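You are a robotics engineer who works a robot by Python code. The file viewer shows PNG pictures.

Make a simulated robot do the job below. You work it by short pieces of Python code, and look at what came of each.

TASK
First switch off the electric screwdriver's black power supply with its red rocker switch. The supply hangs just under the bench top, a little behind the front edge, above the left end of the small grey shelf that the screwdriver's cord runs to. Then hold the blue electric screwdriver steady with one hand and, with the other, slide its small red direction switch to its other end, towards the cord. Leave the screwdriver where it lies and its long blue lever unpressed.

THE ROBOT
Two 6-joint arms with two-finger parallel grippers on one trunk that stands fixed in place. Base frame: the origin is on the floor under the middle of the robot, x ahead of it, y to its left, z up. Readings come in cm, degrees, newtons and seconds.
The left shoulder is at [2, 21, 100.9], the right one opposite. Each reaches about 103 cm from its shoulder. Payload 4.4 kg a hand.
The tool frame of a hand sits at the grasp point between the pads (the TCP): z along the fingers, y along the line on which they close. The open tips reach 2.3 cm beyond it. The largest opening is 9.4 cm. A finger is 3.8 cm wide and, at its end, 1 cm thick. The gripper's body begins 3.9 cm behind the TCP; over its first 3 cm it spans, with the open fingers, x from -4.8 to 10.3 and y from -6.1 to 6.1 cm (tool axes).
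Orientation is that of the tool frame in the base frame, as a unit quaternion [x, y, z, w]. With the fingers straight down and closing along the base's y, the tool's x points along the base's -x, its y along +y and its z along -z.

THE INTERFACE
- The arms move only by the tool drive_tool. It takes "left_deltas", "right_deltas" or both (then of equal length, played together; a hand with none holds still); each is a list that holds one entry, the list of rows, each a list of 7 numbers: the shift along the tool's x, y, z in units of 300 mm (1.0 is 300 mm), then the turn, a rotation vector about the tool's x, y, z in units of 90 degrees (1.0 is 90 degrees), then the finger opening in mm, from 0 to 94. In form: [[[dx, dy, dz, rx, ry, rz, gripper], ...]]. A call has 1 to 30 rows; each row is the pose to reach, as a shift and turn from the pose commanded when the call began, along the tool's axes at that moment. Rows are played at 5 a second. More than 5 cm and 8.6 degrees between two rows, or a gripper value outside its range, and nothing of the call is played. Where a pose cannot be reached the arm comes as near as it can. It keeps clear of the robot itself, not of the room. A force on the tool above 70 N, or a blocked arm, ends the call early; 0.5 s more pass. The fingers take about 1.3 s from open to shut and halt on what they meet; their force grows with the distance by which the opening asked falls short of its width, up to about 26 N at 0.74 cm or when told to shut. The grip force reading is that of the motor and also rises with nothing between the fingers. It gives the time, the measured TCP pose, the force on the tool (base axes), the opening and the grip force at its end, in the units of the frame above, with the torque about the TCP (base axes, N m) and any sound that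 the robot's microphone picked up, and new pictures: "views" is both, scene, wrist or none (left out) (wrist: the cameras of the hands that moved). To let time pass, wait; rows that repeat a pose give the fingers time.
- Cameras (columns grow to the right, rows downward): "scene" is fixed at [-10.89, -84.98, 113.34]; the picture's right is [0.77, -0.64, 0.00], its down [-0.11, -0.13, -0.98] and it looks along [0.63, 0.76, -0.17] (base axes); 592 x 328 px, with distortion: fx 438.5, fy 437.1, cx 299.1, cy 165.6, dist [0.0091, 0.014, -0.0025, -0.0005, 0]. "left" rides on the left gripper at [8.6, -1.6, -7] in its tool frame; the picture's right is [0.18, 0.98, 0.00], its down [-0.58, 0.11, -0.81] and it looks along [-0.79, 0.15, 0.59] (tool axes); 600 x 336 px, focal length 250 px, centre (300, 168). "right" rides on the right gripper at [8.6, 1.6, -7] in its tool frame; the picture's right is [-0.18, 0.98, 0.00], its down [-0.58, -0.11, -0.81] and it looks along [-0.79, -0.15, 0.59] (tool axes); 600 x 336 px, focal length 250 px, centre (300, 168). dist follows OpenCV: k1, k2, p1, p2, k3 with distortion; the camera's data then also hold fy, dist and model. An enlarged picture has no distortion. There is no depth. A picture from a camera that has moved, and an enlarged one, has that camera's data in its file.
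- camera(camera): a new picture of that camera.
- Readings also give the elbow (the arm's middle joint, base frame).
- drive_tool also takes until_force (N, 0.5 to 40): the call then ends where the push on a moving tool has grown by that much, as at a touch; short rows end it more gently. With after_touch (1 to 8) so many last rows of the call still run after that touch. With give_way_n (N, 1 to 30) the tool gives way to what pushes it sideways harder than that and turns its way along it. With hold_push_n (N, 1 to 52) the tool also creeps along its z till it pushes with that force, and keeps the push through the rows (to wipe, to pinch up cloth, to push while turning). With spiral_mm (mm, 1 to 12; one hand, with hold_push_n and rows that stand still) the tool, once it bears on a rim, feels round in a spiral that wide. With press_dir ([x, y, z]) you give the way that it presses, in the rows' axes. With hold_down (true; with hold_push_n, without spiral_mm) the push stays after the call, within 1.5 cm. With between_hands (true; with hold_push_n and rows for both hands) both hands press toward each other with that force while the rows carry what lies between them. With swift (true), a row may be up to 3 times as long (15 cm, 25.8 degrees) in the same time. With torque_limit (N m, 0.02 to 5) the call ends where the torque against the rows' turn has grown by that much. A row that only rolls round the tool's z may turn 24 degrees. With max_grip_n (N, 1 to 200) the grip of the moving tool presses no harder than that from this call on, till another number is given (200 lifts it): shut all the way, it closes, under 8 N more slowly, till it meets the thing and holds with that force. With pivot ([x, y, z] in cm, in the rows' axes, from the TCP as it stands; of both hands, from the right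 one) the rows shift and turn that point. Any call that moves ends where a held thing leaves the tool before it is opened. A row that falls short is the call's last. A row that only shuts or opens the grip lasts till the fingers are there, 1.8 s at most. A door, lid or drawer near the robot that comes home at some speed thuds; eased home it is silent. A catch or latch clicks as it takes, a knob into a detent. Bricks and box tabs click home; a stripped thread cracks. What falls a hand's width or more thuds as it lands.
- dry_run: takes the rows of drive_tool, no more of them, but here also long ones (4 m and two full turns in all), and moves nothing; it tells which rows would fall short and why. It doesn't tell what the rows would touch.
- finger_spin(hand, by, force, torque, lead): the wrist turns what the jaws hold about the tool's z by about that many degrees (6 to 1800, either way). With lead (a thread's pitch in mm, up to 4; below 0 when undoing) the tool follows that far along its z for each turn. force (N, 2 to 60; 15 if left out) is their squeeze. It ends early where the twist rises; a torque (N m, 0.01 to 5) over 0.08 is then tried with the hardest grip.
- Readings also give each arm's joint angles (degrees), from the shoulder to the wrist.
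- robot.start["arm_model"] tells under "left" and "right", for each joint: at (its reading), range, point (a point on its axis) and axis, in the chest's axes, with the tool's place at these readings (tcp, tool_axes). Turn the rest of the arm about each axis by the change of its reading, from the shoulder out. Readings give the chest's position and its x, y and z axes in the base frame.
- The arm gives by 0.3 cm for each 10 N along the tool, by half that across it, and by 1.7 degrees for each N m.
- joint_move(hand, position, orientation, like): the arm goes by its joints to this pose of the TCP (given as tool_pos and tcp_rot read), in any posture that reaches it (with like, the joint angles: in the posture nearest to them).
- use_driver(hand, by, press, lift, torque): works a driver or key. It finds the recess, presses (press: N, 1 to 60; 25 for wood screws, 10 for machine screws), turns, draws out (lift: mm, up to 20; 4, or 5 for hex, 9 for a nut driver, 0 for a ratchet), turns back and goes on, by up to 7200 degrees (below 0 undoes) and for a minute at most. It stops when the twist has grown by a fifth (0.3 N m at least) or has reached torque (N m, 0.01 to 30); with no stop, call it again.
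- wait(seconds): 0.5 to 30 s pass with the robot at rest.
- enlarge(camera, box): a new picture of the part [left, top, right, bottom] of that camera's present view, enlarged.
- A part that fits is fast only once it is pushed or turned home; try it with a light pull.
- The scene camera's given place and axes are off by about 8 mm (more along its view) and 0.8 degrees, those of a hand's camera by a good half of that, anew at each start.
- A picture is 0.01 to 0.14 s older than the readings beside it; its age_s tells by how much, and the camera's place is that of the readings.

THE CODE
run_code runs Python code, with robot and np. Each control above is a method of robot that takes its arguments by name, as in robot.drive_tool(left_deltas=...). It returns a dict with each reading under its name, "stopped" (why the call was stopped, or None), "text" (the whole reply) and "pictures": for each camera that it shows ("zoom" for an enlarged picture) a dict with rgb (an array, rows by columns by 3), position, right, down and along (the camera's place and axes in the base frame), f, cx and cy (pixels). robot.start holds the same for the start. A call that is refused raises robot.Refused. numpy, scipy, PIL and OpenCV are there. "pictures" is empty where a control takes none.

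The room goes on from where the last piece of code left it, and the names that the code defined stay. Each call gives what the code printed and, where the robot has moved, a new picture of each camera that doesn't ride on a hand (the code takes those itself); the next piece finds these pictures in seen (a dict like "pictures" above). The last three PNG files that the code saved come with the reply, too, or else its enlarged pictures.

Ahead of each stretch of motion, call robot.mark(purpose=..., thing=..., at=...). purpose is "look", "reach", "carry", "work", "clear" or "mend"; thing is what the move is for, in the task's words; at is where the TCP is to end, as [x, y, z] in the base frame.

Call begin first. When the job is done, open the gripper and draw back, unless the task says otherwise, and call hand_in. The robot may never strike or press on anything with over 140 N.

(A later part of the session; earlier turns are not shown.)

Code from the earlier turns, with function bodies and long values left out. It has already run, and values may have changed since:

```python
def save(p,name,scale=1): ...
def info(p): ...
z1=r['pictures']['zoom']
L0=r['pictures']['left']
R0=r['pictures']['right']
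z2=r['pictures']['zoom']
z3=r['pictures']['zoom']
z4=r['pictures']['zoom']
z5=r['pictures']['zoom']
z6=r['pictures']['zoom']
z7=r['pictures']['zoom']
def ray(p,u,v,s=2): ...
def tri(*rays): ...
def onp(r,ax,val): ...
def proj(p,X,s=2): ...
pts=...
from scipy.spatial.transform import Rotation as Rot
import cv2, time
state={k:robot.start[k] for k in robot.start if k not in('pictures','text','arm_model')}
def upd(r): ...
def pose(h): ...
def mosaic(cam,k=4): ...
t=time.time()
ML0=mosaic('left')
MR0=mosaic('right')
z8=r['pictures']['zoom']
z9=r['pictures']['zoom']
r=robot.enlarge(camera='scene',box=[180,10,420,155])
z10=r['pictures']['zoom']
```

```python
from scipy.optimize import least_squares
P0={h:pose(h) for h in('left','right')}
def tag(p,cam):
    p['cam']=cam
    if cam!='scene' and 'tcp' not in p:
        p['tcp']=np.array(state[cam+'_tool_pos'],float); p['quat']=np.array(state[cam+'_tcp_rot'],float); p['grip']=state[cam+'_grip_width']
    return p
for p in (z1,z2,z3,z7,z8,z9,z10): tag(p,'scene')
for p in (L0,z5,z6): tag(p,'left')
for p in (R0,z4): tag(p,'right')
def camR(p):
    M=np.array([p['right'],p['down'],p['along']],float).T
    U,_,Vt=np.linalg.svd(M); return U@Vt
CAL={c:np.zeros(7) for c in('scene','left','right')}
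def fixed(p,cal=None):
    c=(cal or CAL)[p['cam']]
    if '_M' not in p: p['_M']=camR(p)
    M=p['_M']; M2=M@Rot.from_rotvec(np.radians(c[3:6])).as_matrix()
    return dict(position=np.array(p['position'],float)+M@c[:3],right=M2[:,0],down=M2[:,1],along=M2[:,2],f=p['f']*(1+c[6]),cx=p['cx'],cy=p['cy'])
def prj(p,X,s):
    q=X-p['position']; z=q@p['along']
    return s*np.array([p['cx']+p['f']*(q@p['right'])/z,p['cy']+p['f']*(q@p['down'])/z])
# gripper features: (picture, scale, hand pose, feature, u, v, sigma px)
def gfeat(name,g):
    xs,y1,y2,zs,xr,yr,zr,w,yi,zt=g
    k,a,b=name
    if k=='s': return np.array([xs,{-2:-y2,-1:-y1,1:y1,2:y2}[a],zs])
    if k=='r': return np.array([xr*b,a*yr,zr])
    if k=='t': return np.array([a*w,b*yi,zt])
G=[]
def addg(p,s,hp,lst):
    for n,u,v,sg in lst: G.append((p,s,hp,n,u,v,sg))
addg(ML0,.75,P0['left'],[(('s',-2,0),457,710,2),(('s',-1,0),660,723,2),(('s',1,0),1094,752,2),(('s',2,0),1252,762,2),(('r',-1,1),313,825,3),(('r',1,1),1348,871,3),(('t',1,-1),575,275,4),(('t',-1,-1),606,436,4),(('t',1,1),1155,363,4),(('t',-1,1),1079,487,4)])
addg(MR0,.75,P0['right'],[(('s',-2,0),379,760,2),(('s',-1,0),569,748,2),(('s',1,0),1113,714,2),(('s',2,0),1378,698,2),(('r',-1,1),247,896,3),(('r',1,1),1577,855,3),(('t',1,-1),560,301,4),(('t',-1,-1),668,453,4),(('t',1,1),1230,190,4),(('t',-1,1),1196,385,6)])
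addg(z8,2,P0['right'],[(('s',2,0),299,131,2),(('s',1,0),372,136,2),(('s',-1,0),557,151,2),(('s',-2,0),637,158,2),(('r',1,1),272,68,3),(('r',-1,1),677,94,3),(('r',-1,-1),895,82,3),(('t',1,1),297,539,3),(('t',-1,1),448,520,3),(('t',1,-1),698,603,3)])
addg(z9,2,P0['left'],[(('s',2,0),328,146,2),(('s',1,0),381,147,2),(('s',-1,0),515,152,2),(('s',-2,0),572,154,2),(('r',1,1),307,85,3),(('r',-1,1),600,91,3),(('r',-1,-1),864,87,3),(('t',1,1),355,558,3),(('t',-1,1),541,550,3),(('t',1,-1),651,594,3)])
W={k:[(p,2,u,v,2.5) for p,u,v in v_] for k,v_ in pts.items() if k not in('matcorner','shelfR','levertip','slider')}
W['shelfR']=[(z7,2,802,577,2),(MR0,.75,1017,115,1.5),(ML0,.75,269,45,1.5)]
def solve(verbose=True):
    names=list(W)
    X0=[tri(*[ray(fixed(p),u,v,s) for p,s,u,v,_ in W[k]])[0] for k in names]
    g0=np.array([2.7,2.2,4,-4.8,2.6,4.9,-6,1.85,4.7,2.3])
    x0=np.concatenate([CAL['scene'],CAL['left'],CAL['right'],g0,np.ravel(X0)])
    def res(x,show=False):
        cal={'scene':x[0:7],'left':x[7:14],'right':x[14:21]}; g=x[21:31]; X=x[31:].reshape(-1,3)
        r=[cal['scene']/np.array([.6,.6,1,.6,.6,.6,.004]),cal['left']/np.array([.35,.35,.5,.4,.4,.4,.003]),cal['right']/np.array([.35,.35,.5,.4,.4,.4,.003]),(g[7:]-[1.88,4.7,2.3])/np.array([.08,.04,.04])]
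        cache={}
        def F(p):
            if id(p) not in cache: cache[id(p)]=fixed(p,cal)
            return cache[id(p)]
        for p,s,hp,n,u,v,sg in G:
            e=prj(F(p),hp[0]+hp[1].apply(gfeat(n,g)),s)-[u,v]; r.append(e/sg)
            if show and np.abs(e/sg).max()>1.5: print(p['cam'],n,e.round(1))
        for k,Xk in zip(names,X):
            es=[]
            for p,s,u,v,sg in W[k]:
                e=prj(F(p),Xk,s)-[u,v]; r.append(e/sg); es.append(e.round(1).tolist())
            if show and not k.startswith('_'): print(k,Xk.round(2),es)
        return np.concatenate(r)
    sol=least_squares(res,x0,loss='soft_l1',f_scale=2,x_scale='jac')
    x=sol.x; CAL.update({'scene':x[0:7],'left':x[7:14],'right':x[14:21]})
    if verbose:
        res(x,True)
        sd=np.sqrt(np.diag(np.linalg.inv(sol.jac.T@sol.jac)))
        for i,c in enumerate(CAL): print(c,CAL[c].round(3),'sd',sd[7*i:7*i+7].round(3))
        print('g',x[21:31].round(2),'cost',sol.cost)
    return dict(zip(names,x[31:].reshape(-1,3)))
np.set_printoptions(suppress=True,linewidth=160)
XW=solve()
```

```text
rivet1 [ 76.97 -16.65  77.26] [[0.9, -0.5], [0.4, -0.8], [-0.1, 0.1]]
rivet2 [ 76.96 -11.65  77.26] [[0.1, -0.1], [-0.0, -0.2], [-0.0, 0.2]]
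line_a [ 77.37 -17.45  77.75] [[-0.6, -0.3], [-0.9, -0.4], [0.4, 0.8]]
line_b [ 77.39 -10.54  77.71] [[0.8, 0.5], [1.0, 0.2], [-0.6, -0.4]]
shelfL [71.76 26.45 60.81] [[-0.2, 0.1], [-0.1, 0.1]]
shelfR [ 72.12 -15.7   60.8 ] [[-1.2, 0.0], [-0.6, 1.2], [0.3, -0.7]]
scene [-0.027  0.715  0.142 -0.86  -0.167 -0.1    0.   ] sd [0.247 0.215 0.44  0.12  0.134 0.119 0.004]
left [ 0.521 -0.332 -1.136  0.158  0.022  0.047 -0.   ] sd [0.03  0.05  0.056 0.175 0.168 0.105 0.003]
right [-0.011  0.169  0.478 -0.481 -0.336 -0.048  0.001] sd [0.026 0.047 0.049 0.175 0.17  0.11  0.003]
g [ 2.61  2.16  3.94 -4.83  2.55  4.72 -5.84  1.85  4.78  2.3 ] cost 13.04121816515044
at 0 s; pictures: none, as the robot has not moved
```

```python
def R_(p,u,v,s=2): return ray(fixed(p),u,v,s)
print('mat corner',tri(R_(z3,565,635),R_(MR0,936,241,.75)))
print('mat line end', onp(R_(ML0,0,108,.75),2,74.5), onp(R_(z6,0,301),2,74.5), onp(R_(z6,1199,491),2,74.5), onp(R_(ML0,1799,392,.75),2,74.5), onp(R_(MR0,1799,93,.75),2,74.5),onp(R_(MR0,0,400,.75),2,74.5))
print('scene edge', onp(R_(z2,70,0),2,74.5), onp(R_(z2,1183,376),2,74.5))
for x in (70.5,71,72,73,74,75,76,77):
    print(x,'rocker top',onp(R_(z2,335,262),0,x),'bottom',onp(R_(z2,358,376),0,x),'edge top',onp(R_(z2,335,90),0,x),'edge under',onp(R_(z2,335,255),0,x),'socket',onp(R_(z2,603,400),0,x),'box',onp(R_(z2,298,425),0,x),onp(R_(z2,700,580),0,x))
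print('under edge L',onp(R_(z6,515,314),0,70.7))
print('loop out',tri(R_(z7,385,358),R_(z6,365,172)))
print('mains loop',tri(R_(z7,336,414),R_(z6,702,215)))
print('big loop',tri(R_(z7,441,445),R_(ML0,712,95,.75)))
```

```text
mat corner (array([ 70.25, -20.84,  75.02]), [0.01, 0.01])
mat line end [ 70.44 -20.85  74.5 ] [70.22 12.63 74.5 ] [69.99 43.51 74.5 ] [69.55 89.23 74.5 ] [70.17 16.8  74.5 ] [ 71.21 -82.16  74.5 ]
scene edge [70.61 26.77 74.5 ] [70.97 -0.08 74.5 ]
70.5 rocker top [70.5  19.37 71.67] bottom [70.5  18.78 69.88] edge top [70.5  19.35 74.59] edge under [70.5  19.37 71.79] socket [70.5  12.54 71.05] box [70.5  20.38 68.63] [70.5  10.17 68.72]
71 rocker top [71.   20.01 71.42] bottom [71.   19.41 69.61] edge top [71.   19.99 74.35] edge under [71.   20.01 71.54] socket [71.   13.13 70.79] box [71.   21.03 68.36] [71.   10.75 68.45]
72 rocker top [72.   21.3  70.92] bottom [72.   20.69 69.09] edge top [72.   21.28 73.89] edge under [72.   21.3  71.04] socket [72.   14.33 70.28] box [72.   22.33 67.82] [72.   11.92 67.91]
73 rocker top [73.   22.58 70.41] bottom [73.   21.96 68.56] edge top [73.   22.56 73.42] edge under [73.   22.58 70.54] socket [73.   15.53 69.77] box [73.   23.62 67.28] [73.   13.09 67.37]
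74 rocker top [74.   23.86 69.91] bottom [74.   23.24 68.04] edge top [74.   23.84 72.95] edge under [74.   23.86 70.03] socket [74.   16.73 69.26] box [74.   24.91 66.74] [74.   14.26 66.83]
75 rocker top [75.   25.14 69.41] bottom [75.   24.51 67.51] edge top [75.   25.12 72.48] edge under [75.   25.14 69.53] socket [75.   17.93 68.75] box [75.   26.21 66.2 ] [75.   15.43 66.29]
76 rocker top [76.   26.42 68.9 ] bottom [76.   25.79 66.99] edge top [76.   26.4  72.02] edge under [76.   26.42 69.03] socket [76.   19.12 68.24] box [76.   27.5  65.66] [76.   16.6  65.75]
77 rocker top [77.  27.7 68.4] bottom [77.   27.06 66.46] edge top [77.   27.68 71.55] edge under [77.   27.7  68.53] socket [77.   20.32 67.73] box [77.   28.8  65.12] [77.   17.77 65.21]
under edge L [70.7  25.28 70.65]
loop out (array([71.53, 21.11, 63.4 ]), [0.08, 0.08])
mains loop (array([75.98, 33.08, 54.47]), [0.03, 0.03])
big loop (array([69.57, 12.06, 60.69]), [0.52, 0.52])
at 0 s; pictures: none, as the robot has not moved
```

```python
AM=robot.start['arm_model']; CH=np.array(robot.start['chest position'])
def fk(h,q,full=False):
    m=AM[h]; R=np.eye(3); t=np.zeros(3); P=[]
    for i in range(7):
        a=np.array(m['axis'][i],float); p=np.array(m['point'][i],float)
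        P.append(R@p+t+CH)
        if np.linalg.norm(a)<.5: continue
        Ri=Rot.from_rotvec(a/np.linalg.norm(a)*np.radians(q[i]-m['at'][i])).as_matrix()
        t=R@(p-Ri@p)+t; R=R@Ri
    pos=R@np.array(m['tcp'])+t+CH; Rt=Rot.from_matrix(R@np.array(m['tool_axes']).T)
    return (pos,Rt,P) if full else (pos,Rt)
def ik(h,pos,R,q0):
    idx=[0,1,3,4,5,6]; rg=np.array(AM[h]['range'])[idx]
    def f(x):
        q=np.zeros(7); q[idx]=x; p,Rt=fk(h,q)
        return np.concatenate([p-pos,20*(Rt*R.inv()).as_rotvec()])
    s=least_squares(f,np.clip(np.array(q0,float)[idx],rg[:,0]+.1,rg[:,1]-.1),bounds=(rg[:,0],rg[:,1]))
    q=np.zeros(7); q[idx]=s.x; return q.round(1),round(float(np.linalg.norm(s.fun)),3)
def frame(z,x):
    z=np.array(z,float); z/=np.linalg.norm(z); x=np.array(x,float); x-=z*(x@z); x/=np.linalg.norm(x)
    return Rot.from_matrix(np.array([x,np.cross(z,x),z]).T)
sd=lambda a:np.sin(np.radians(a)); cd=lambda a:np.cos(np.radians(a))
q0=np.array(state['left_joint angles'])
Rpre=frame([1,0,0],[0,1,0]); Rpress=frame([cd(12),0,sd(12)],[0,1,0])
for seed in ([0,50,0,90,0,-80,-90],[0,50,0,90,-160,80,90],[0,50,0,90,160,80,90]):
    print(ik('left',np.array([57,24,72.]),Rpre,seed), ik('left',np.array([72.5,24,69.8]),Rpress,seed))
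qpre,_=ik('left',np.array([57,24,72.]),Rpre,[0,50,0,90,0,-80,-90])
for s in np.linspace(0,1,11):
    p,R,P=fk('left',q0+(qpre-q0)*s,True); print(round(s,1),p.round(1),R.apply([0,0,1]).round(2),'wrist',P[5].round(1),'elbow',P[3].round(1))
for lean in (0,15,25):
    print(lean,ik('left',np.array([78.3,-7.5,77.8]),frame([0,-sd(lean),-cd(lean)],[0,1,0]),[-30,60,0,50,-20,60,-40]))
```

```text
(array([   8.7,   71.8,    0. ,  126.9,   -9.2, -108.5, -113. ]), 0.0) (array([   8.4,   78.9,    0. ,   97.3,  -12.4,  -97.5, -109.6]), 0.0)
(array([  12. ,   72.6,    0. ,  127.3, -164. ,  111.2,   75.8]), 9.984) (array([  10.2,   79.2,    0. ,   97.4, -164. ,   98.8,   74.9]), 10.809)
(array([ 28. ,  72.3,   0. , 119.6, 151.5, 100.5,  64.3]), 0.0) (array([ 22.2,  79.4,   0. ,  89.6, 154.2,  91.4,  74.4]), 0.0)
0.0 [ 54.1  20.9 105. ] [-0. -0. -1.] wrist [ 54.1  20.9 122.7] elbow [ 22.5  30.1 142.1]
0.1 [57.3 18.7 99.5] [ 0.12 -0.13 -0.98] wrist [ 55.3  21.  116.9] elbow [ 26.2  29.5 140.2]
0.2 [60.  16.8 94.5] [ 0.24 -0.25 -0.94] wrist [ 55.8  21.3 111.1] elbow [ 29.7  29.1 137.9]
0.3 [62.1 15.6 90. ] [ 0.37 -0.34 -0.86] wrist [ 55.6  21.7 105.3] elbow [ 33.   28.8 135.2]
0.4 [63.7 15.  86.1] [ 0.5  -0.4  -0.77] wrist [54.9 22.1 99.7] elbow [ 36.1  28.8 132.2]
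0.5 [64.6 15.1 82.6] [ 0.63 -0.42 -0.66] wrist [53.6 22.6 94.2] elbow [ 38.9  28.9 128.9]
0.6 [64.8 16.  79.6] [ 0.75 -0.4  -0.53] wrist [51.6 23.1 89. ] elbow [ 41.3  29.2 125.2]
0.7 [64.2 17.4 77.1] [ 0.85 -0.34 -0.4 ] wrist [49.2 23.5 84.2] elbow [ 43.4  29.6 121.3]
0.8 [62.8 19.4 75. ] [ 0.93 -0.25 -0.27] wrist [46.3 23.8 79.7] elbow [ 45.1  30.1 117.2]
0.9 [60.4 21.6 73.3] [ 0.98 -0.13 -0.13] wrist [43.  24.  75.6] elbow [ 46.4  30.6 113. ]
1.0 [57. 24. 72.] [ 1. -0.  0.] wrist [39.3 24.  72. ] elbow [ 47.2  31.1 108.6]
0 (array([-22.8,  81.2,   0. ,  47.3, -21.1,  61.2, -55.4]), 0.0)
15 (array([-20.1,  78.3,   0. ,  50.1,  -5.9,  53.4, -66.3]), 0.0)
25 (array([-17.9,  77.4,   0. ,  50.3,   6.1,  50.9, -75.9]), 0.0)
at 0 s; pictures: none, as the robot has not moved
```

```python
def box(x0,x1,y0,y1,z0,z1,n=4):
    g=np.stack(np.meshgrid(np.linspace(x0,x1,n),np.linspace(y0,y1,n),np.linspace(z0,z1,n)),-1).reshape(-1,3); return g
def hand_pts(h,op,n=4):
    o=op/2; cy=-1.6 if h=='left' else 1.6
    return np.vstack([box(-1.9,1.9,o,o+1,0,2.3,n),box(-1.9,1.9,-o-1,-o,0,2.3,n),box(-2,2,o,o+1.6,-5,0,n),box(-2,2,-o-1.6,-o,-5,0,n),box(-2.7,2.7,-4.8,4.8,-8.7,-3.9,n),box(7.5,11.5,cy-2,cy+2,-9.8,-6,n),box(3,8,cy-1,cy+1,-10.5,-8,n),box(-3.8,3.8,-3.8,3.8,-21.5,-8.7,n)])
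for tgt,pit in (([57,24,72.],0),([55,24,74.],-10),([56,24,74.],-10),([54,24,73.],-5)):
    Rp=frame([cd(pit),0,sd(pit)],[0,1,0])
    qp,e=ik('left',np.array(tgt),Rp,[0,50,0,90,0,-80,-90])
    cl=[]
    for s in np.linspace(0,1,21):
        p,R=fk('left',q0+(qp-q0)*s); H=p+R.apply(hand_pts('left',9.4))
        cl.append(np.hypot(np.maximum(69.6-H[:,0],0),np.maximum(H[:,2]-75,0)).min())
        cl.append(np.hypot(np.maximum(72.5-H[:,0],0),np.maximum(H[:,2]-82,0)).min())
    print(tgt,pit,qp,e,round(min(cl),1))
print('fan',tri(R_(z7,283,68),R_(ML0,1068,392,.75)),tri(R_(z7,388,178),R_(ML0,828,288,.75)))
```

```text
[57, 24, 72.0] 0 [   8.7   71.8    0.   126.9   -9.2 -108.5 -113. ] 0.0 2.0
[55, 24, 74.0] -10 [   6.3   66.2    0.   132.9   -2.9  -99.7 -111.3] 0.0 4.7
[56, 24, 74.0] -10 [   6.2   65.9    0.   131.5   -2.7  -98.  -111.2] 0.0 4.3
[54, 24, 73.0] -5 [   8.    69.6    0.   132.8   -6.5 -107.6 -112.6] 0.0 4.2
fan (array([72.99, 35.1 , 81.27]), [0.02, 0.02]) (array([71.8 , 20.81, 76.36]), [0.26, 0.26])
at 0 s; pictures: none, as the robot has not moved
```

```python
Rp=frame([cd(-10),0,sd(-10)],[0,1,0]); tgt=[55,24,74.]
qp,e=ik('left',np.array(tgt),Rp,[0,50,0,90,0,-80,-90])
robot.mark(purpose='reach',thing="red rocker switch of the black power supply",at=tgt)
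r=upd(robot.joint_move(hand='left',position=tgt,orientation=Rp.as_quat().tolist(),like=qp.tolist()))
print(r['text'])
ML1=mosaic('left'); P1=pose('left'); save(ML1,'ml1.png',.75); print(info(ML1))
```

```text
time: 5.0
left_tool_pos: [54.96, 24.03, 74.03]
left_tcp_rot: [0.542, 0.542, 0.453, 0.454]
left_ft_force: [-0.2, -0.9, -0.1]
left_wrist_torque: [-0.01, 0.01, 0.02]
left_grip_width: 9.42
left_gripper_force: 0.0
left_joint angles: [6.3, 66.0, 0.0, 132.9, -2.8, -99.4, -111.2]
left_elbow: [46.16, 30.77, 113.63]
right_tool_pos: [55.51, -19.81, 101.22]
right_tcp_rot: [0.0, 1.0, -0.001, 0.0]
right_ft_force: [-0.1, 0.0, 0.0]
right_wrist_torque: [0.0, 0.01, 0.01]
right_grip_width: 9.4
right_gripper_force: 0.0
right_joint angles: [-14.5, 26.1, 0.0, 113.9, -26.4, 48.4, 33.6]
right_elbow: [25.44, -29.36, 140.7]
chest position: [0.03, -0.01, 100.88]
chest axes: [[1.0, 0.0, 0.0], [0.0, 1.0, 0.0], [0.0, 0.0, 1.0]]
{'position': [47.7, 32.55, 73.56], 'right': [0.1751, 0.1866, 0.9668], 'down': [-0.7731, -0.5819, 0.2523], 'along': [0.6096, -0.7915, 0.0424], 'f': 997.9, 'cx': 1200.0, 'cy': 672.0, 'age_s': 0.08, 'cam': 'left', 'tcp': [54.96, 24.03, 74.03], 'quat': [0.542, 0.542, 0.453, 0.454], 'grip': 9.42}
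at 5 s; pictures: scene, ml1.png
```

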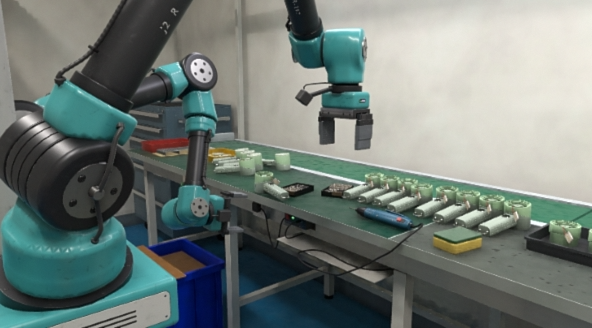

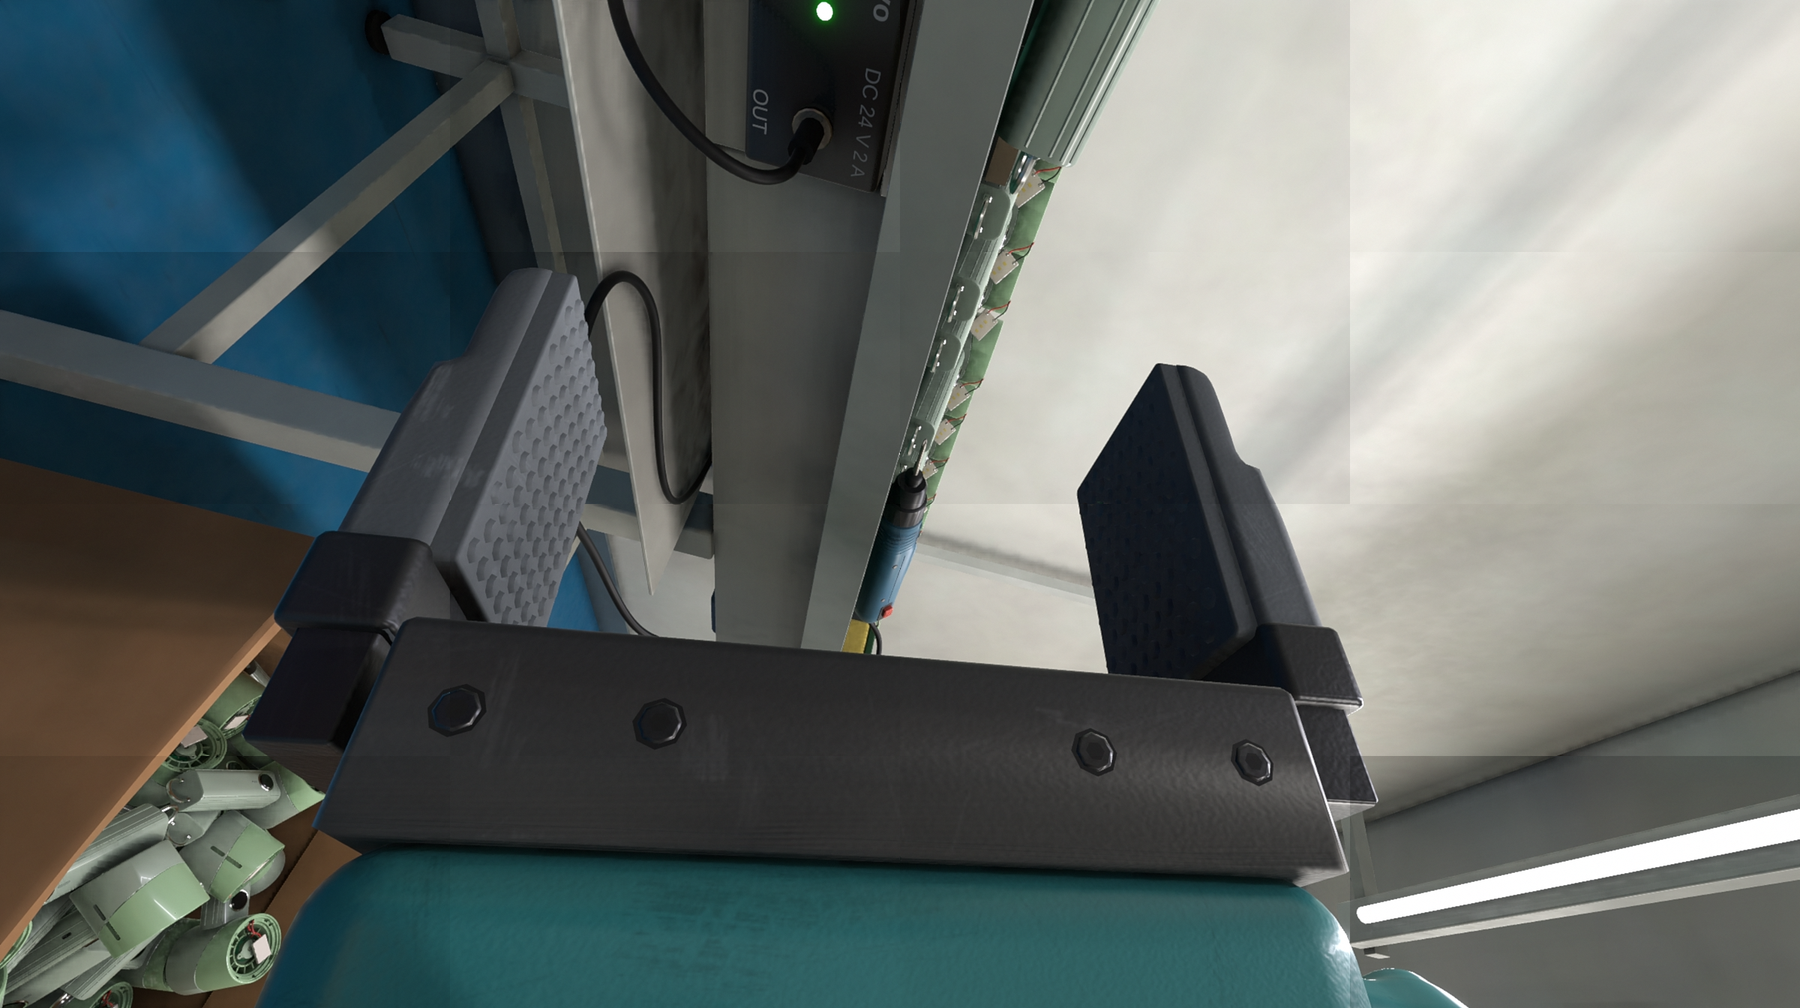

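```python
print('led',tri(R_(z2,455,341),R_(ML1,824.5,11.5,.75)))
print('U',tri(R_(z2,615,521),R_(ML1,759.5,112,.75)))
print('shelfR',tri(R_(z7,802,577),R_(ML1,651,594,.75)),proj(fixed(ML1),XW['shelfR'],.75))
z11=tag(robot.enlarge(camera='scene',box=[196,186,276,230])['pictures']['zoom'],'scene'); save(z11,'z11.png',2)
z12=tag(robot.enlarge(camera='left',box=[230,0,350,67])['pictures']['zoom'],'left'); save(z12,'z12.png',2)
z13=tag(robot.enlarge(camera='left',box=[240,150,360,217])['pictures']['zoom'],'left'); save(z13,'z13.png',2)
```

```text
led (array([75.78, 22.82, 68.31]), [0.08, 0.08])
U (array([75.9 , 18.71, 66.15]), [0.09, 0.09])
shelfR (array([ 72.15, -15.71,  60.67]), [0.13, 0.13]) [654.6 594.3]
at 5 s; pictures: z11.png, z12.png, z13.png
```

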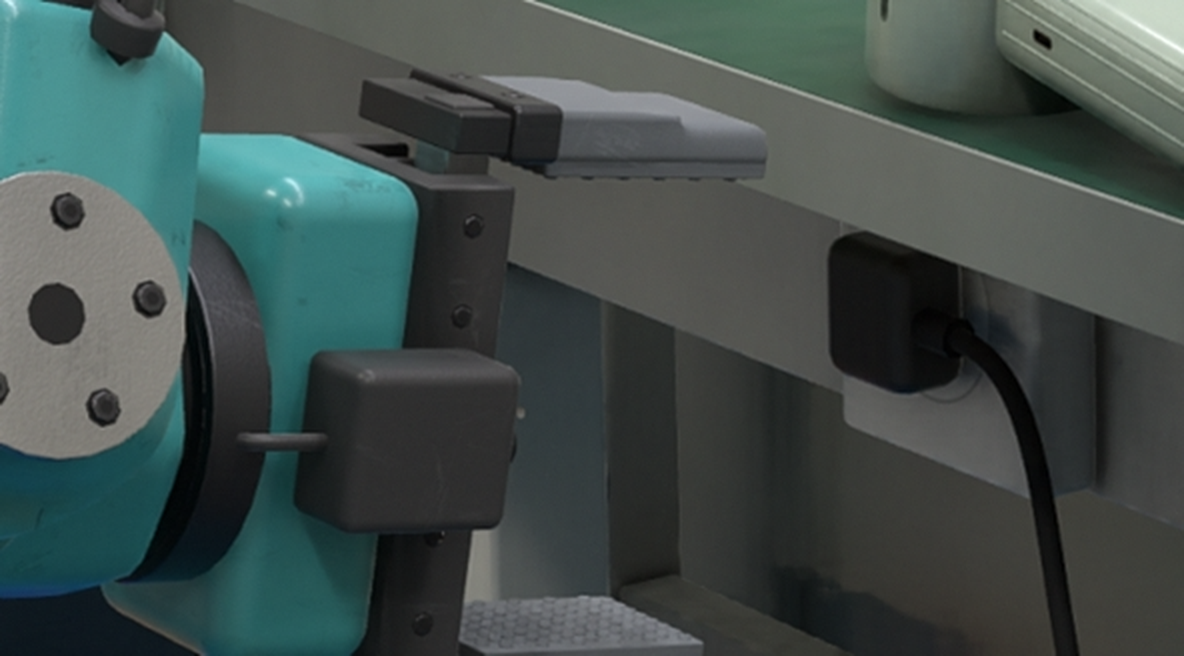

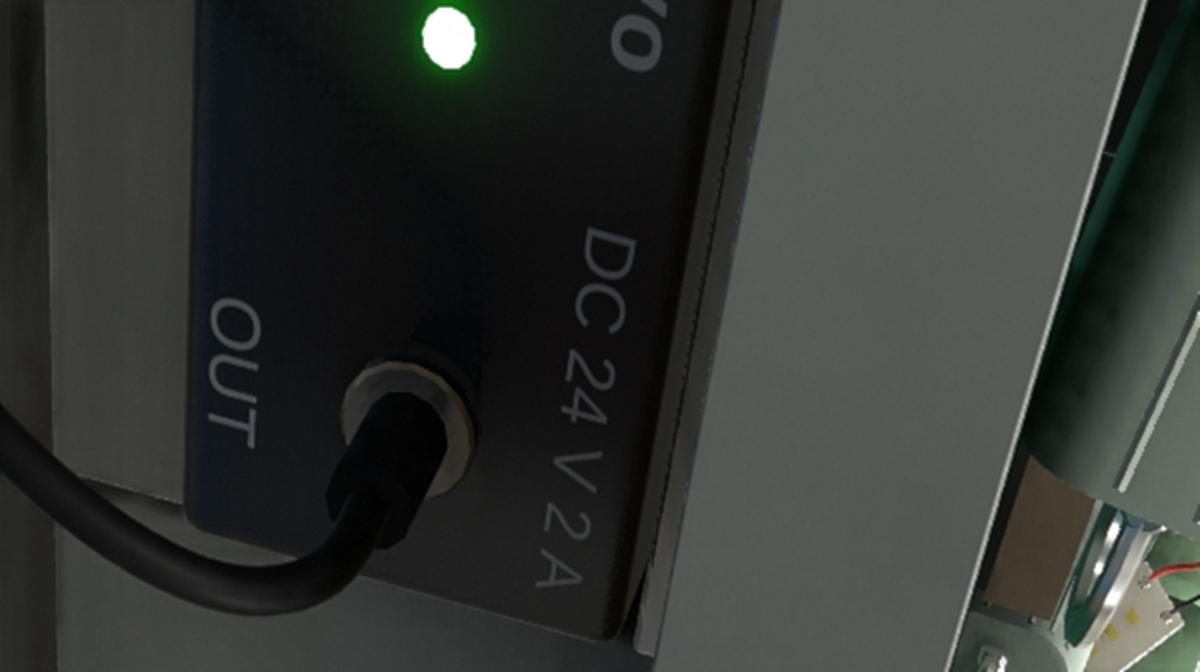

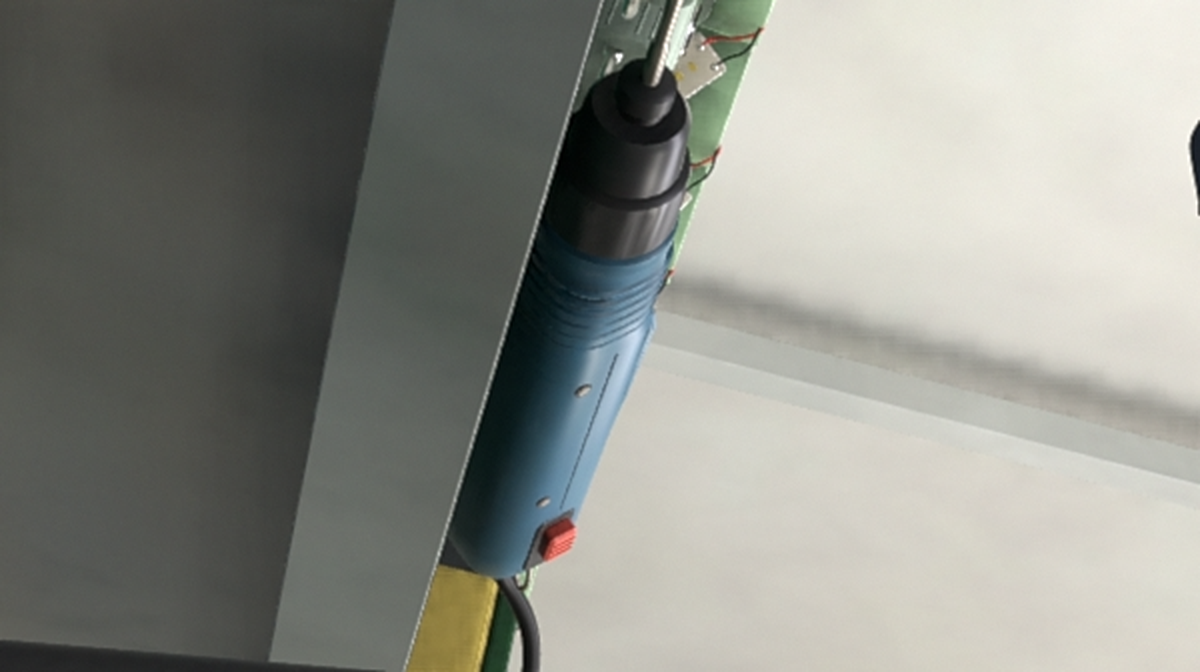

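```python
def gfeat(name,g):
    xs,y1,y2,zs,xr,yr,zr,w,yi,zt=g
    k,a,b=name
    if k=='s': return np.array([xs*(-1 if b<0 else 1),{-2:-y2,-1:-y1,1:y1,2:y2}[a],zs])
    if k=='r': return np.array([xr*b,a*yr,zr])
    if k=='t': return np.array([a*w,b*yi,zt])
addg(z11,2,P1,[(('s',2,-1),474,225,3),(('s',1,-1),462,316,3),(('s',-2,-1),423,623,3)])
W['rivet1'].append((z13,2,543,502,2.5)); W['rivet2'].append((z13,2,584,390,2.5))
W['line_a'].append((z13,2,562,507,3)); W['line_b'].append((z13,2,617,354,3))
W['shelfR'].append((ML1,.75,652,594,3))
W['led']=[(z2,2,455.5,341,2),(z12,2,449,38,2.5)]
W['O']=[(z2,2,592,513,2),(z12,2,236,322,2.5)]
XW=solve()
xf=XW['O'][0]
print('face x',xf)
for nm,(u,v),dx in (('top left',(311,259),.8),('top right',(352,268),.8),('bot left',(334,369),.35),('bot right',(380,380),.35),('bot right back',(398,372),0)):
    print(nm,onp(R_(z2,u,v),0,xf-dx))
print('POWER',onp(R_(z2,316,405),0,xf),onp(R_(z2,421,443),0,xf))
print('box top',onp(R_(z12,620,630),0,xf),'bottom',onp(R_(z12,187,520),0,xf))
# bench edges: intersect two view planes
def plane(p,a,b,s=2):
    o,d1=R_(p,*a,s); _,d2=R_(p,*b,s); n=np.cross(d1,d2); n/=np.linalg.norm(n); return n,n@o
def edge(pls,y):
    A=np.array([[n[0],n[2]] for n,c in pls]); b=np.array([c-n[1]*y for n,c in pls]); x=np.linalg.lstsq(A,b,rcond=None)[0]; return x.round(2),(A@x-b).round(2)
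pl_under=[plane(z2,(0,132),(890,455)),plane(z12,(781,0),(653,672)),plane(z6,(265,273),(1125,413))]
pl_top=[plane(z2,(62,0),(1183,379)),plane(z12,(1143,0),(955,672)),plane(z6,(0,299),(1199,489))]
print('under',edge(pl_under,25),'top',edge(pl_top,25))
```

```text
rivet1 [ 77.03 -16.64  77.14] [[1.0, 0.3], [0.5, -1.0], [-0.4, -0.1], [1.3, -0.6]]
rivet2 [ 77.02 -11.63  77.15] [[-0.3, 0.2], [-0.2, -0.2], [-0.1, 0.5], [0.2, -0.1]]
line_a [ 77.45 -17.44  77.63] [[-0.5, 0.2], [-0.4, -0.1], [0.3, 1.0], [-0.3, 0.8]]
line_b [ 77.43 -10.52  77.6 ] [[0.2, 0.7], [0.6, -0.0], [-1.2, -0.3], [0.7, -1.4]]
shelfL [71.65 26.55 60.65] [[-1.9, 0.8], [-0.5, 0.6]]
shelfR [ 72.12 -15.7   60.67] [[-1.2, -0.2], [-0.5, 1.3], [0.3, -0.5], [-1.5, 1.0]]
led [75.82 22.88 68.26] [[-0.1, 1.2], [1.1, -0.1]]
O [75.93 19.34 66.1 ] [[0.0, -0.2], [-0.3, 0.0]]
scene [-0.172  0.484 -0.058 -0.977 -0.097  0.012 -0.   ] sd [0.157 0.107 0.418 0.047 0.082 0.047 0.003]
left [ 0.486 -0.262 -1.175  0.348  0.224 -0.011 -0.001] sd [0.015 0.038 0.052 0.062 0.053 0.069 0.003]
right [-0.008  0.226  0.436 -0.364 -0.349 -0.071  0.001] sd [0.02  0.037 0.045 0.081 0.122 0.105 0.003]
g [ 2.61  2.16  3.94 -4.89  2.55  4.72 -5.9   1.85  4.78  2.27] cost 16.55865767402908
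face x 75.92833109584443
top left [75.13 26.   69.13]
top right [75.13 24.85 69.25]
bot left [75.58 25.95 67.06]
bot right [75.58 24.66 67.18]
bot right back [75.93 24.59 67.27]
POWER [75.93 26.92 66.08] [75.93 23.96 66.14]
box top [75.93 16.96 71.06] bottom [75.93 16.81 65.6 ]
under (array([69.64, 72.09]), array([ 0.04, -0.02,  0.02])) top (array([69.69, 74.82]), array([-0.01,  0.01, -0.01]))
at 5 s; pictures: none, as the robot has not moved
```

```python
from scipy.spatial.transform import Slerp
from scipy.special import comb
def bez(C,s):
    C=np.array(C,float); n=len(C)-1
    return sum(comb(n,i)*(1-s)**(n-i)*s**i*C[i] for i in range(n+1))
ease=lambda t:t*t*(3-2*t)
def rows_for(h,poses):
    p0,R0=pose(h); out=[]
    for p,R,g in poses:
        out.append((R0.inv().apply(np.array(p)-p0)/30).tolist()+((R0.inv()*R).as_rotvec()/(np.pi/2)).tolist()+[float(g)])
    return out
def steps(h,poses):
    p,R=pose(h); m=[]
    for p2,R2,g in poses:
        m.append((np.linalg.norm(p2-p),np.degrees((R.inv()*R2).magnitude()))); p,R=p2,R2
    return np.max(m,0).round(2)
def slerp(Ra,Rb,s): return Ra*Rot.from_rotvec((Ra.inv()*Rb).as_rotvec()*s)
def brief(r,hs=('left','right')):
    print('stopped:',r['stopped'])
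    print('\n'.join(l for l in r['text'].splitlines() if not l.startswith('chest') and not any(l.startswith(o) for o in('left','right') if o not in hs)))
def bench_clear(H):
    dx=np.maximum(69.6-H[:,0],0); dz=np.maximum(np.maximum(H[:,2]-75,72.05-H[:,2]),0); return np.hypot(dx,dz).min()
Rpress=frame([cd(15),0,sd(15)],[0,1,0])
p0,R0_=pose('left'); stand=np.array([70.6,25.6,69.22])
N=16; poses=[]
for i in range(1,N+1):
    s=ease(i/N)
    poses.append((bez([p0,[59,25.4,69.6],[64,25.6,69.22],stand],s),slerp(R0_,Rpress,s),max(0,94*(1-i/7))))
print(steps('left',poses),[round(bench_clear(p+R.apply(hand_pts('left',g/10,8))),1) for p,R,g in poses])
rows=rows_for('left',poses)
d=robot.dry_run(left_deltas=[rows]); print(d['text'])
```

```text
[1.51 2.35] [np.float64(11.8), np.float64(11.4), np.float64(10.8), np.float64(10.1), np.float64(9.2), np.float64(8.1), np.float64(6.9), np.float64(5.6), np.float64(4.3), np.float64(3.0), np.float64(1.8), np.float64(1.4), np.float64(1.3), np.float64(1.3), np.float64(1.3), np.float64(1.3)]
every row is in reach
at 5 s; pictures: scene
```

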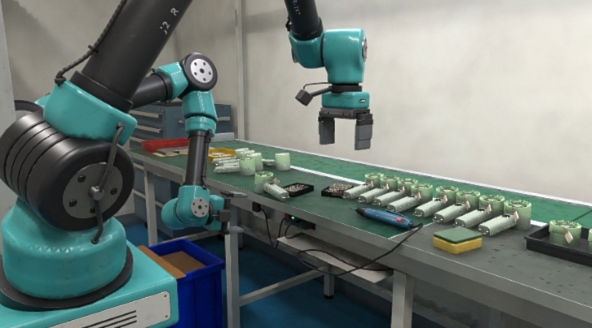

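```python
robot.mark(purpose='reach',thing="red rocker switch of the black power supply",at=stand.tolist())
r=upd(robot.drive_tool(left_deltas=[rows])); brief(r,('left',))
ML2=mosaic('left'); P2=pose('left'); save(ML2,'ml2.png',.75)
z14=tag(robot.enlarge(camera='scene',box=[255,196,315,230])['pictures']['zoom'],'scene'); save(z14,'z14.png',2)
z15=tag(robot.enlarge(camera='left',box=[210,30,370,120])['pictures']['zoom'],'left'); save(z15,'z15.png',2)
```

```text
stopped: None
time: 8.8
left_tool_pos: [70.66, 25.57, 69.24]
left_tcp_rot: [0.431, 0.43, 0.56, 0.562]
left_ft_force: [0.5, 0.8, -0.2]
left_wrist_torque: [-0.03, -0.04, 0.03]
left_grip_width: 0.01
left_gripper_force: 20.4
left_joint angles: [10.9, 79.5, 0.0, 99.0, -16.2, -102.6, -110.3]
left_elbow: [47.88, 30.57, 102.15]
left joints allow a turn about the tool's z of: [60.0, -280.0]
at 9 s; pictures: scene, ml2.png, z14.png, z15.png
```

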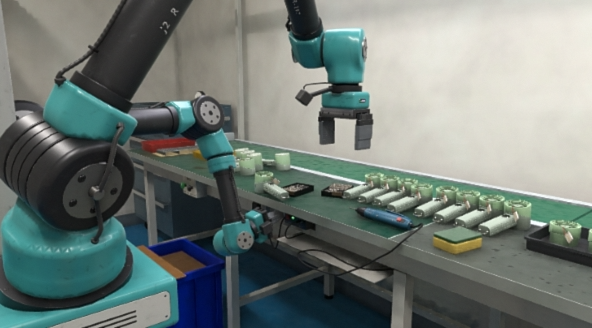

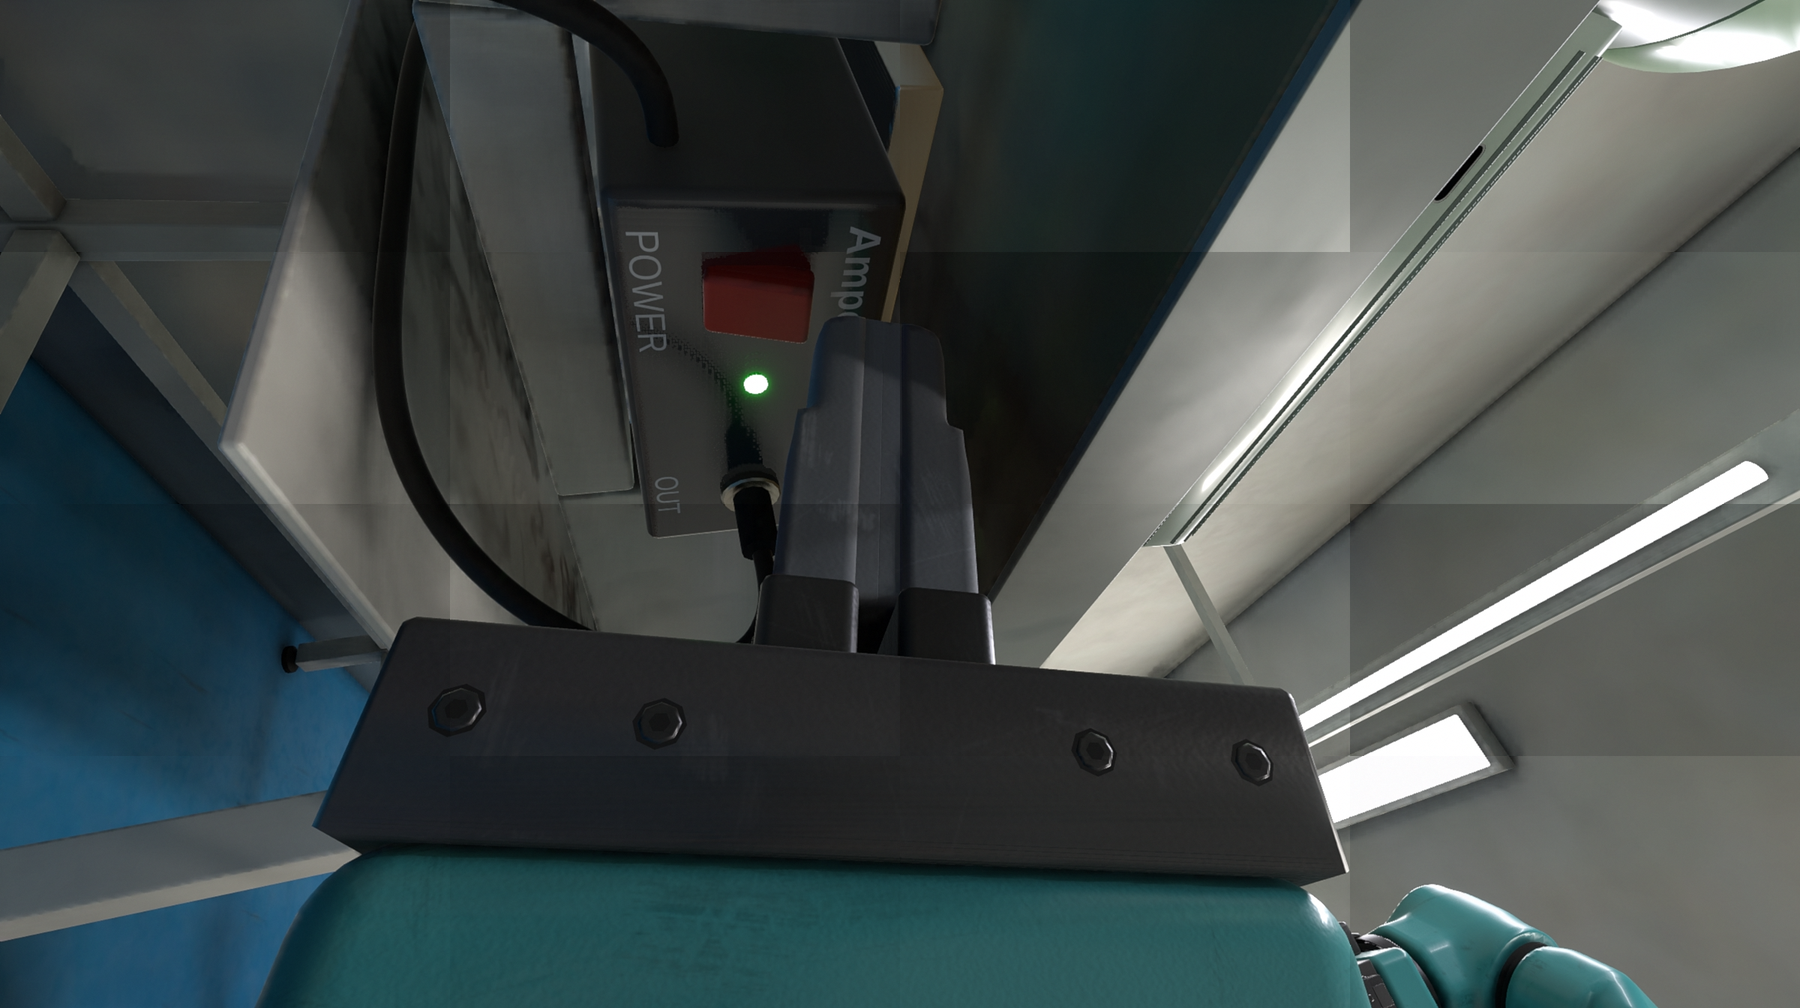

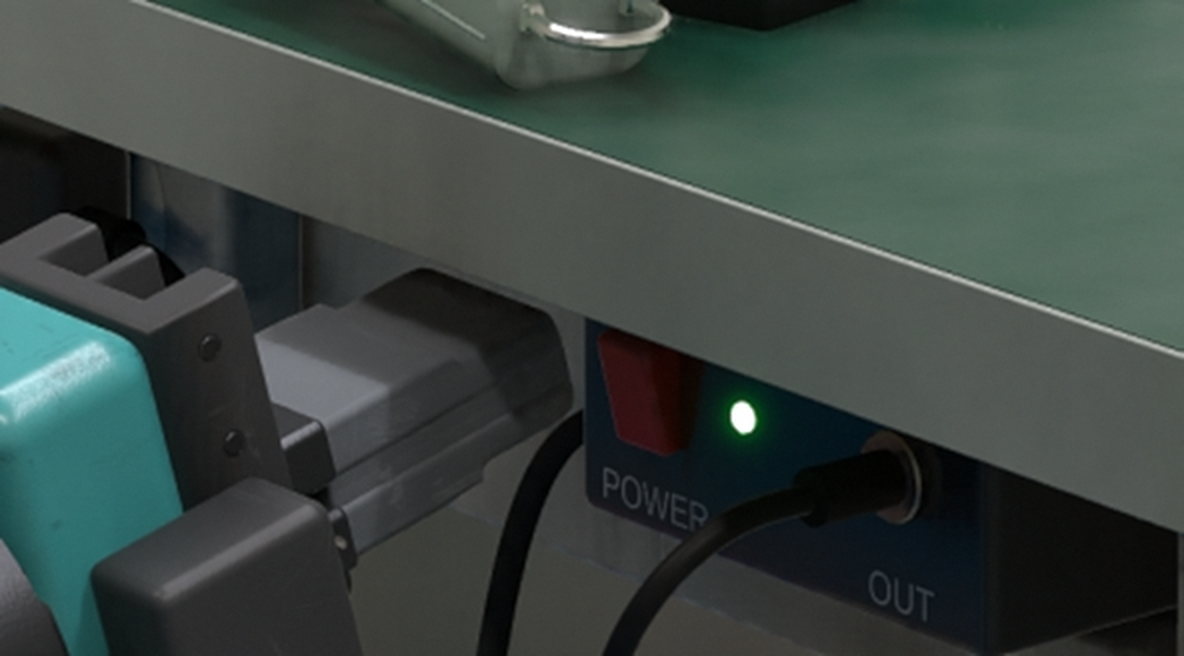

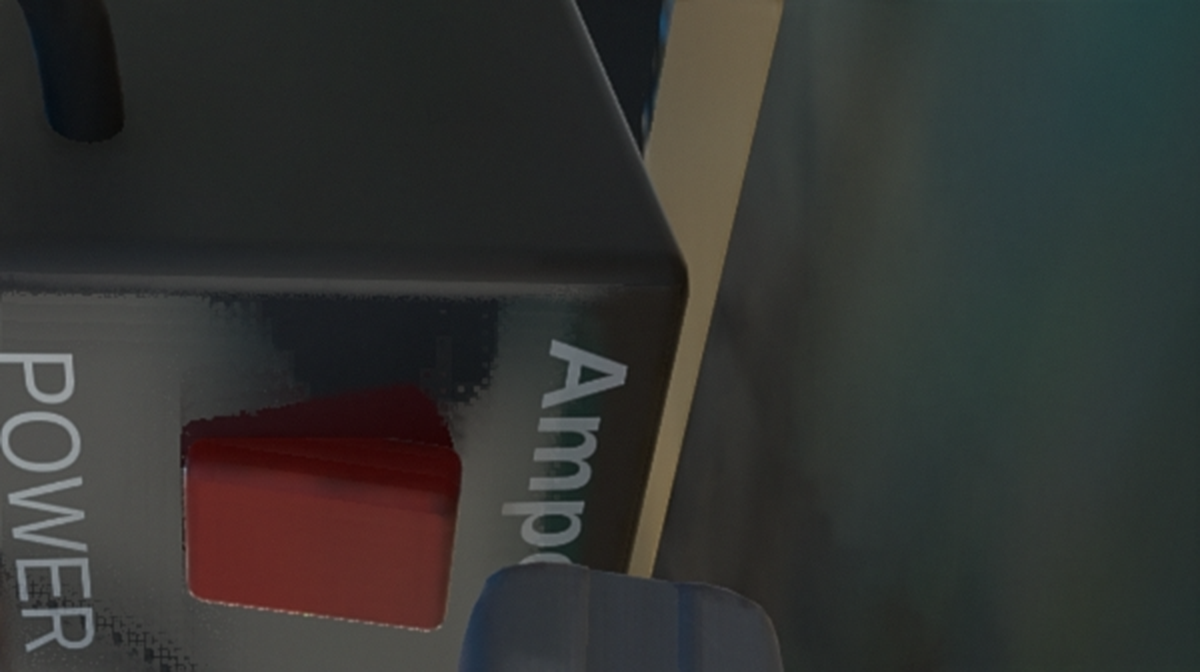

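```python
print(proj(fixed(ML2),XW['led'],.75),proj(fixed(ML2),XW['O'],.75),proj(fixed(ML2),XW['shelfL'],.75))
W['led'].append((ML2,.75,756,383.5,2)); W['O'].append((ML2,.75,667,484,2))
addg(z14,2,P2,[(('s',2,-1),210,347,3),(('s',1,-1),235,442,3)])
XW=solve()
for nm,a,b in (('top left',(310,258),(459,510)),('top right',(356,270),(444,632)),('bot left',(333,370),(186,470)),('bot right',(380,382),(190,600))):
    print(nm,tri(R_(z2,*a),R_(z15,*b)))
p,R=P2
for y in (-1,0,1): print(y,(p+R.apply([1.85,y,2.3])).round(2),proj(fixed(z15),p+R.apply([1.85,y,2.3])),proj(fixed(z14),p+R.apply([-1.85,y,2.3])))
```

```text
[752.  381.9] [662.  481.5] [207.5 443.4]
scene ('s', 2, -1) [ 4.8 -2.4]
scene ('s', 1, -1) [ 4.6 -1.8]
rivet1 [ 77.02 -16.64  77.14] [[0.7, 0.7], [0.4, -1.1], [-0.8, -0.0], [1.9, -1.1]]
rivet2 [ 77.01 -11.63  77.15] [[-0.5, 0.7], [-0.2, -0.3], [-0.6, 0.4], [0.8, -0.8]]
line_a [ 77.44 -17.44  77.63] [[-0.7, 0.6], [-0.4, -0.1], [0.0, 1.2], [0.3, 0.3]]
line_b [ 77.42 -10.52  77.61] [[-0.1, 1.1], [0.6, -0.0], [-1.6, -0.4], [1.3, -2.1]]
shelfL [71.67 26.57 60.67] [[-1.7, 0.7], [-0.4, 0.5]]
shelfR [ 72.11 -15.69  60.66] [[-1.2, -0.0], [-0.4, 1.5], [0.2, -0.6], [-1.6, 1.0]]
led [75.79 22.86 68.29] [[-1.0, 1.1], [2.2, 1.1], [-2.2, -1.3]]
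O [75.88 19.33 66.14] [[-1.0, -0.4], [0.9, 1.7], [-3.1, -2.0]]
scene [-0.205  0.429 -0.304 -0.989 -0.083  0.042  0.002] sd [0.124 0.11  0.413 0.048 0.062 0.046 0.003]
left [ 0.489 -0.224 -1.205  0.363  0.213  0.039 -0.   ] sd [0.015 0.035 0.05  0.061 0.051 0.067 0.003]
right [-0.007  0.268  0.412 -0.306 -0.357 -0.078  0.001] sd [0.018 0.034 0.042 0.08  0.104 0.104 0.003]
g [ 2.6   2.16  3.94 -4.93  2.54  4.73 -5.94  1.85  4.78  2.24] cost 23.950515915610264
top left (array([75.04, 25.92, 69.21]), [0.0, 0.0])
top right (array([75.06, 24.65, 69.26]), [0.04, 0.04])
bot left (array([75.52, 25.92, 67.15]), [0.06, 0.06])
bot right (array([75.55, 24.63, 67.2 ]), [0.02, 0.02])
-1 [73.15 27.41 68.87] [485.1 518. ] [589.5 405.1]
0 [72.89 27.41 69.83] [636.3 541. ] [577.  353.6]
1 [72.63 27.41 70.8 ] [783.9 563.4] [564.5 301.8]
at 9 s; pictures: none, as the robot has not moved
```

```python
p0,R0_=pose('left')
xs=[70.95,71.35,71.8,72.2,72.5,72.7,72.85,73.0,73.12,73.24,73.36,73.48]
poses=[(np.array([x,25.57,69.24-0.12*min(1,(i+1)/4)]),R0_,0) for i,x in enumerate(xs)]
robot.mark(purpose='work',thing="red rocker switch of the black power supply",at=[73.3,25.57,69.12])
r=upd(robot.drive_tool(left_deltas=[rows_for('left',poses)],until_force=9)); brief(r,('left',))
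z16=tag(robot.enlarge(camera='scene',box=[255,196,315,230])['pictures']['zoom'],'scene'); save(z16,'z16.png',2)
z17=tag(robot.enlarge(camera='left',box=[200,60,360,150])['pictures']['zoom'],'left'); save(z17,'z17.png',2)
```

```text
stopped: stopped in row 12 (left hand): the force on the tool changed by as much as was asked; the commanded pose now lies on the row's line, as far along as the tool got
time: 11.8
left_tool_pos: [73.19, 25.55, 69.12]
left_tcp_rot: [0.431, 0.43, 0.56, 0.562]
left_ft_force: [-0.2, -0.5, -0.6]
left_wrist_torque: [0.04, 0.0, 0.0]
left_grip_width: 0.01
left_gripper_force: 20.1
left_joint angles: [10.4, 80.3, 0.0, 94.5, -15.6, -99.1, -109.3]
left_elbow: [47.97, 30.01, 101.44]
left joints allow a turn about the tool's z of: [60.0, -280.0]
heard: click
stopped in row 12 (left hand): the force on the tool changed by as much as was asked; the commanded pose now lies on the row's line, as far along as the tool got
at 12 s; pictures: scene, z16.png, z17.png
```

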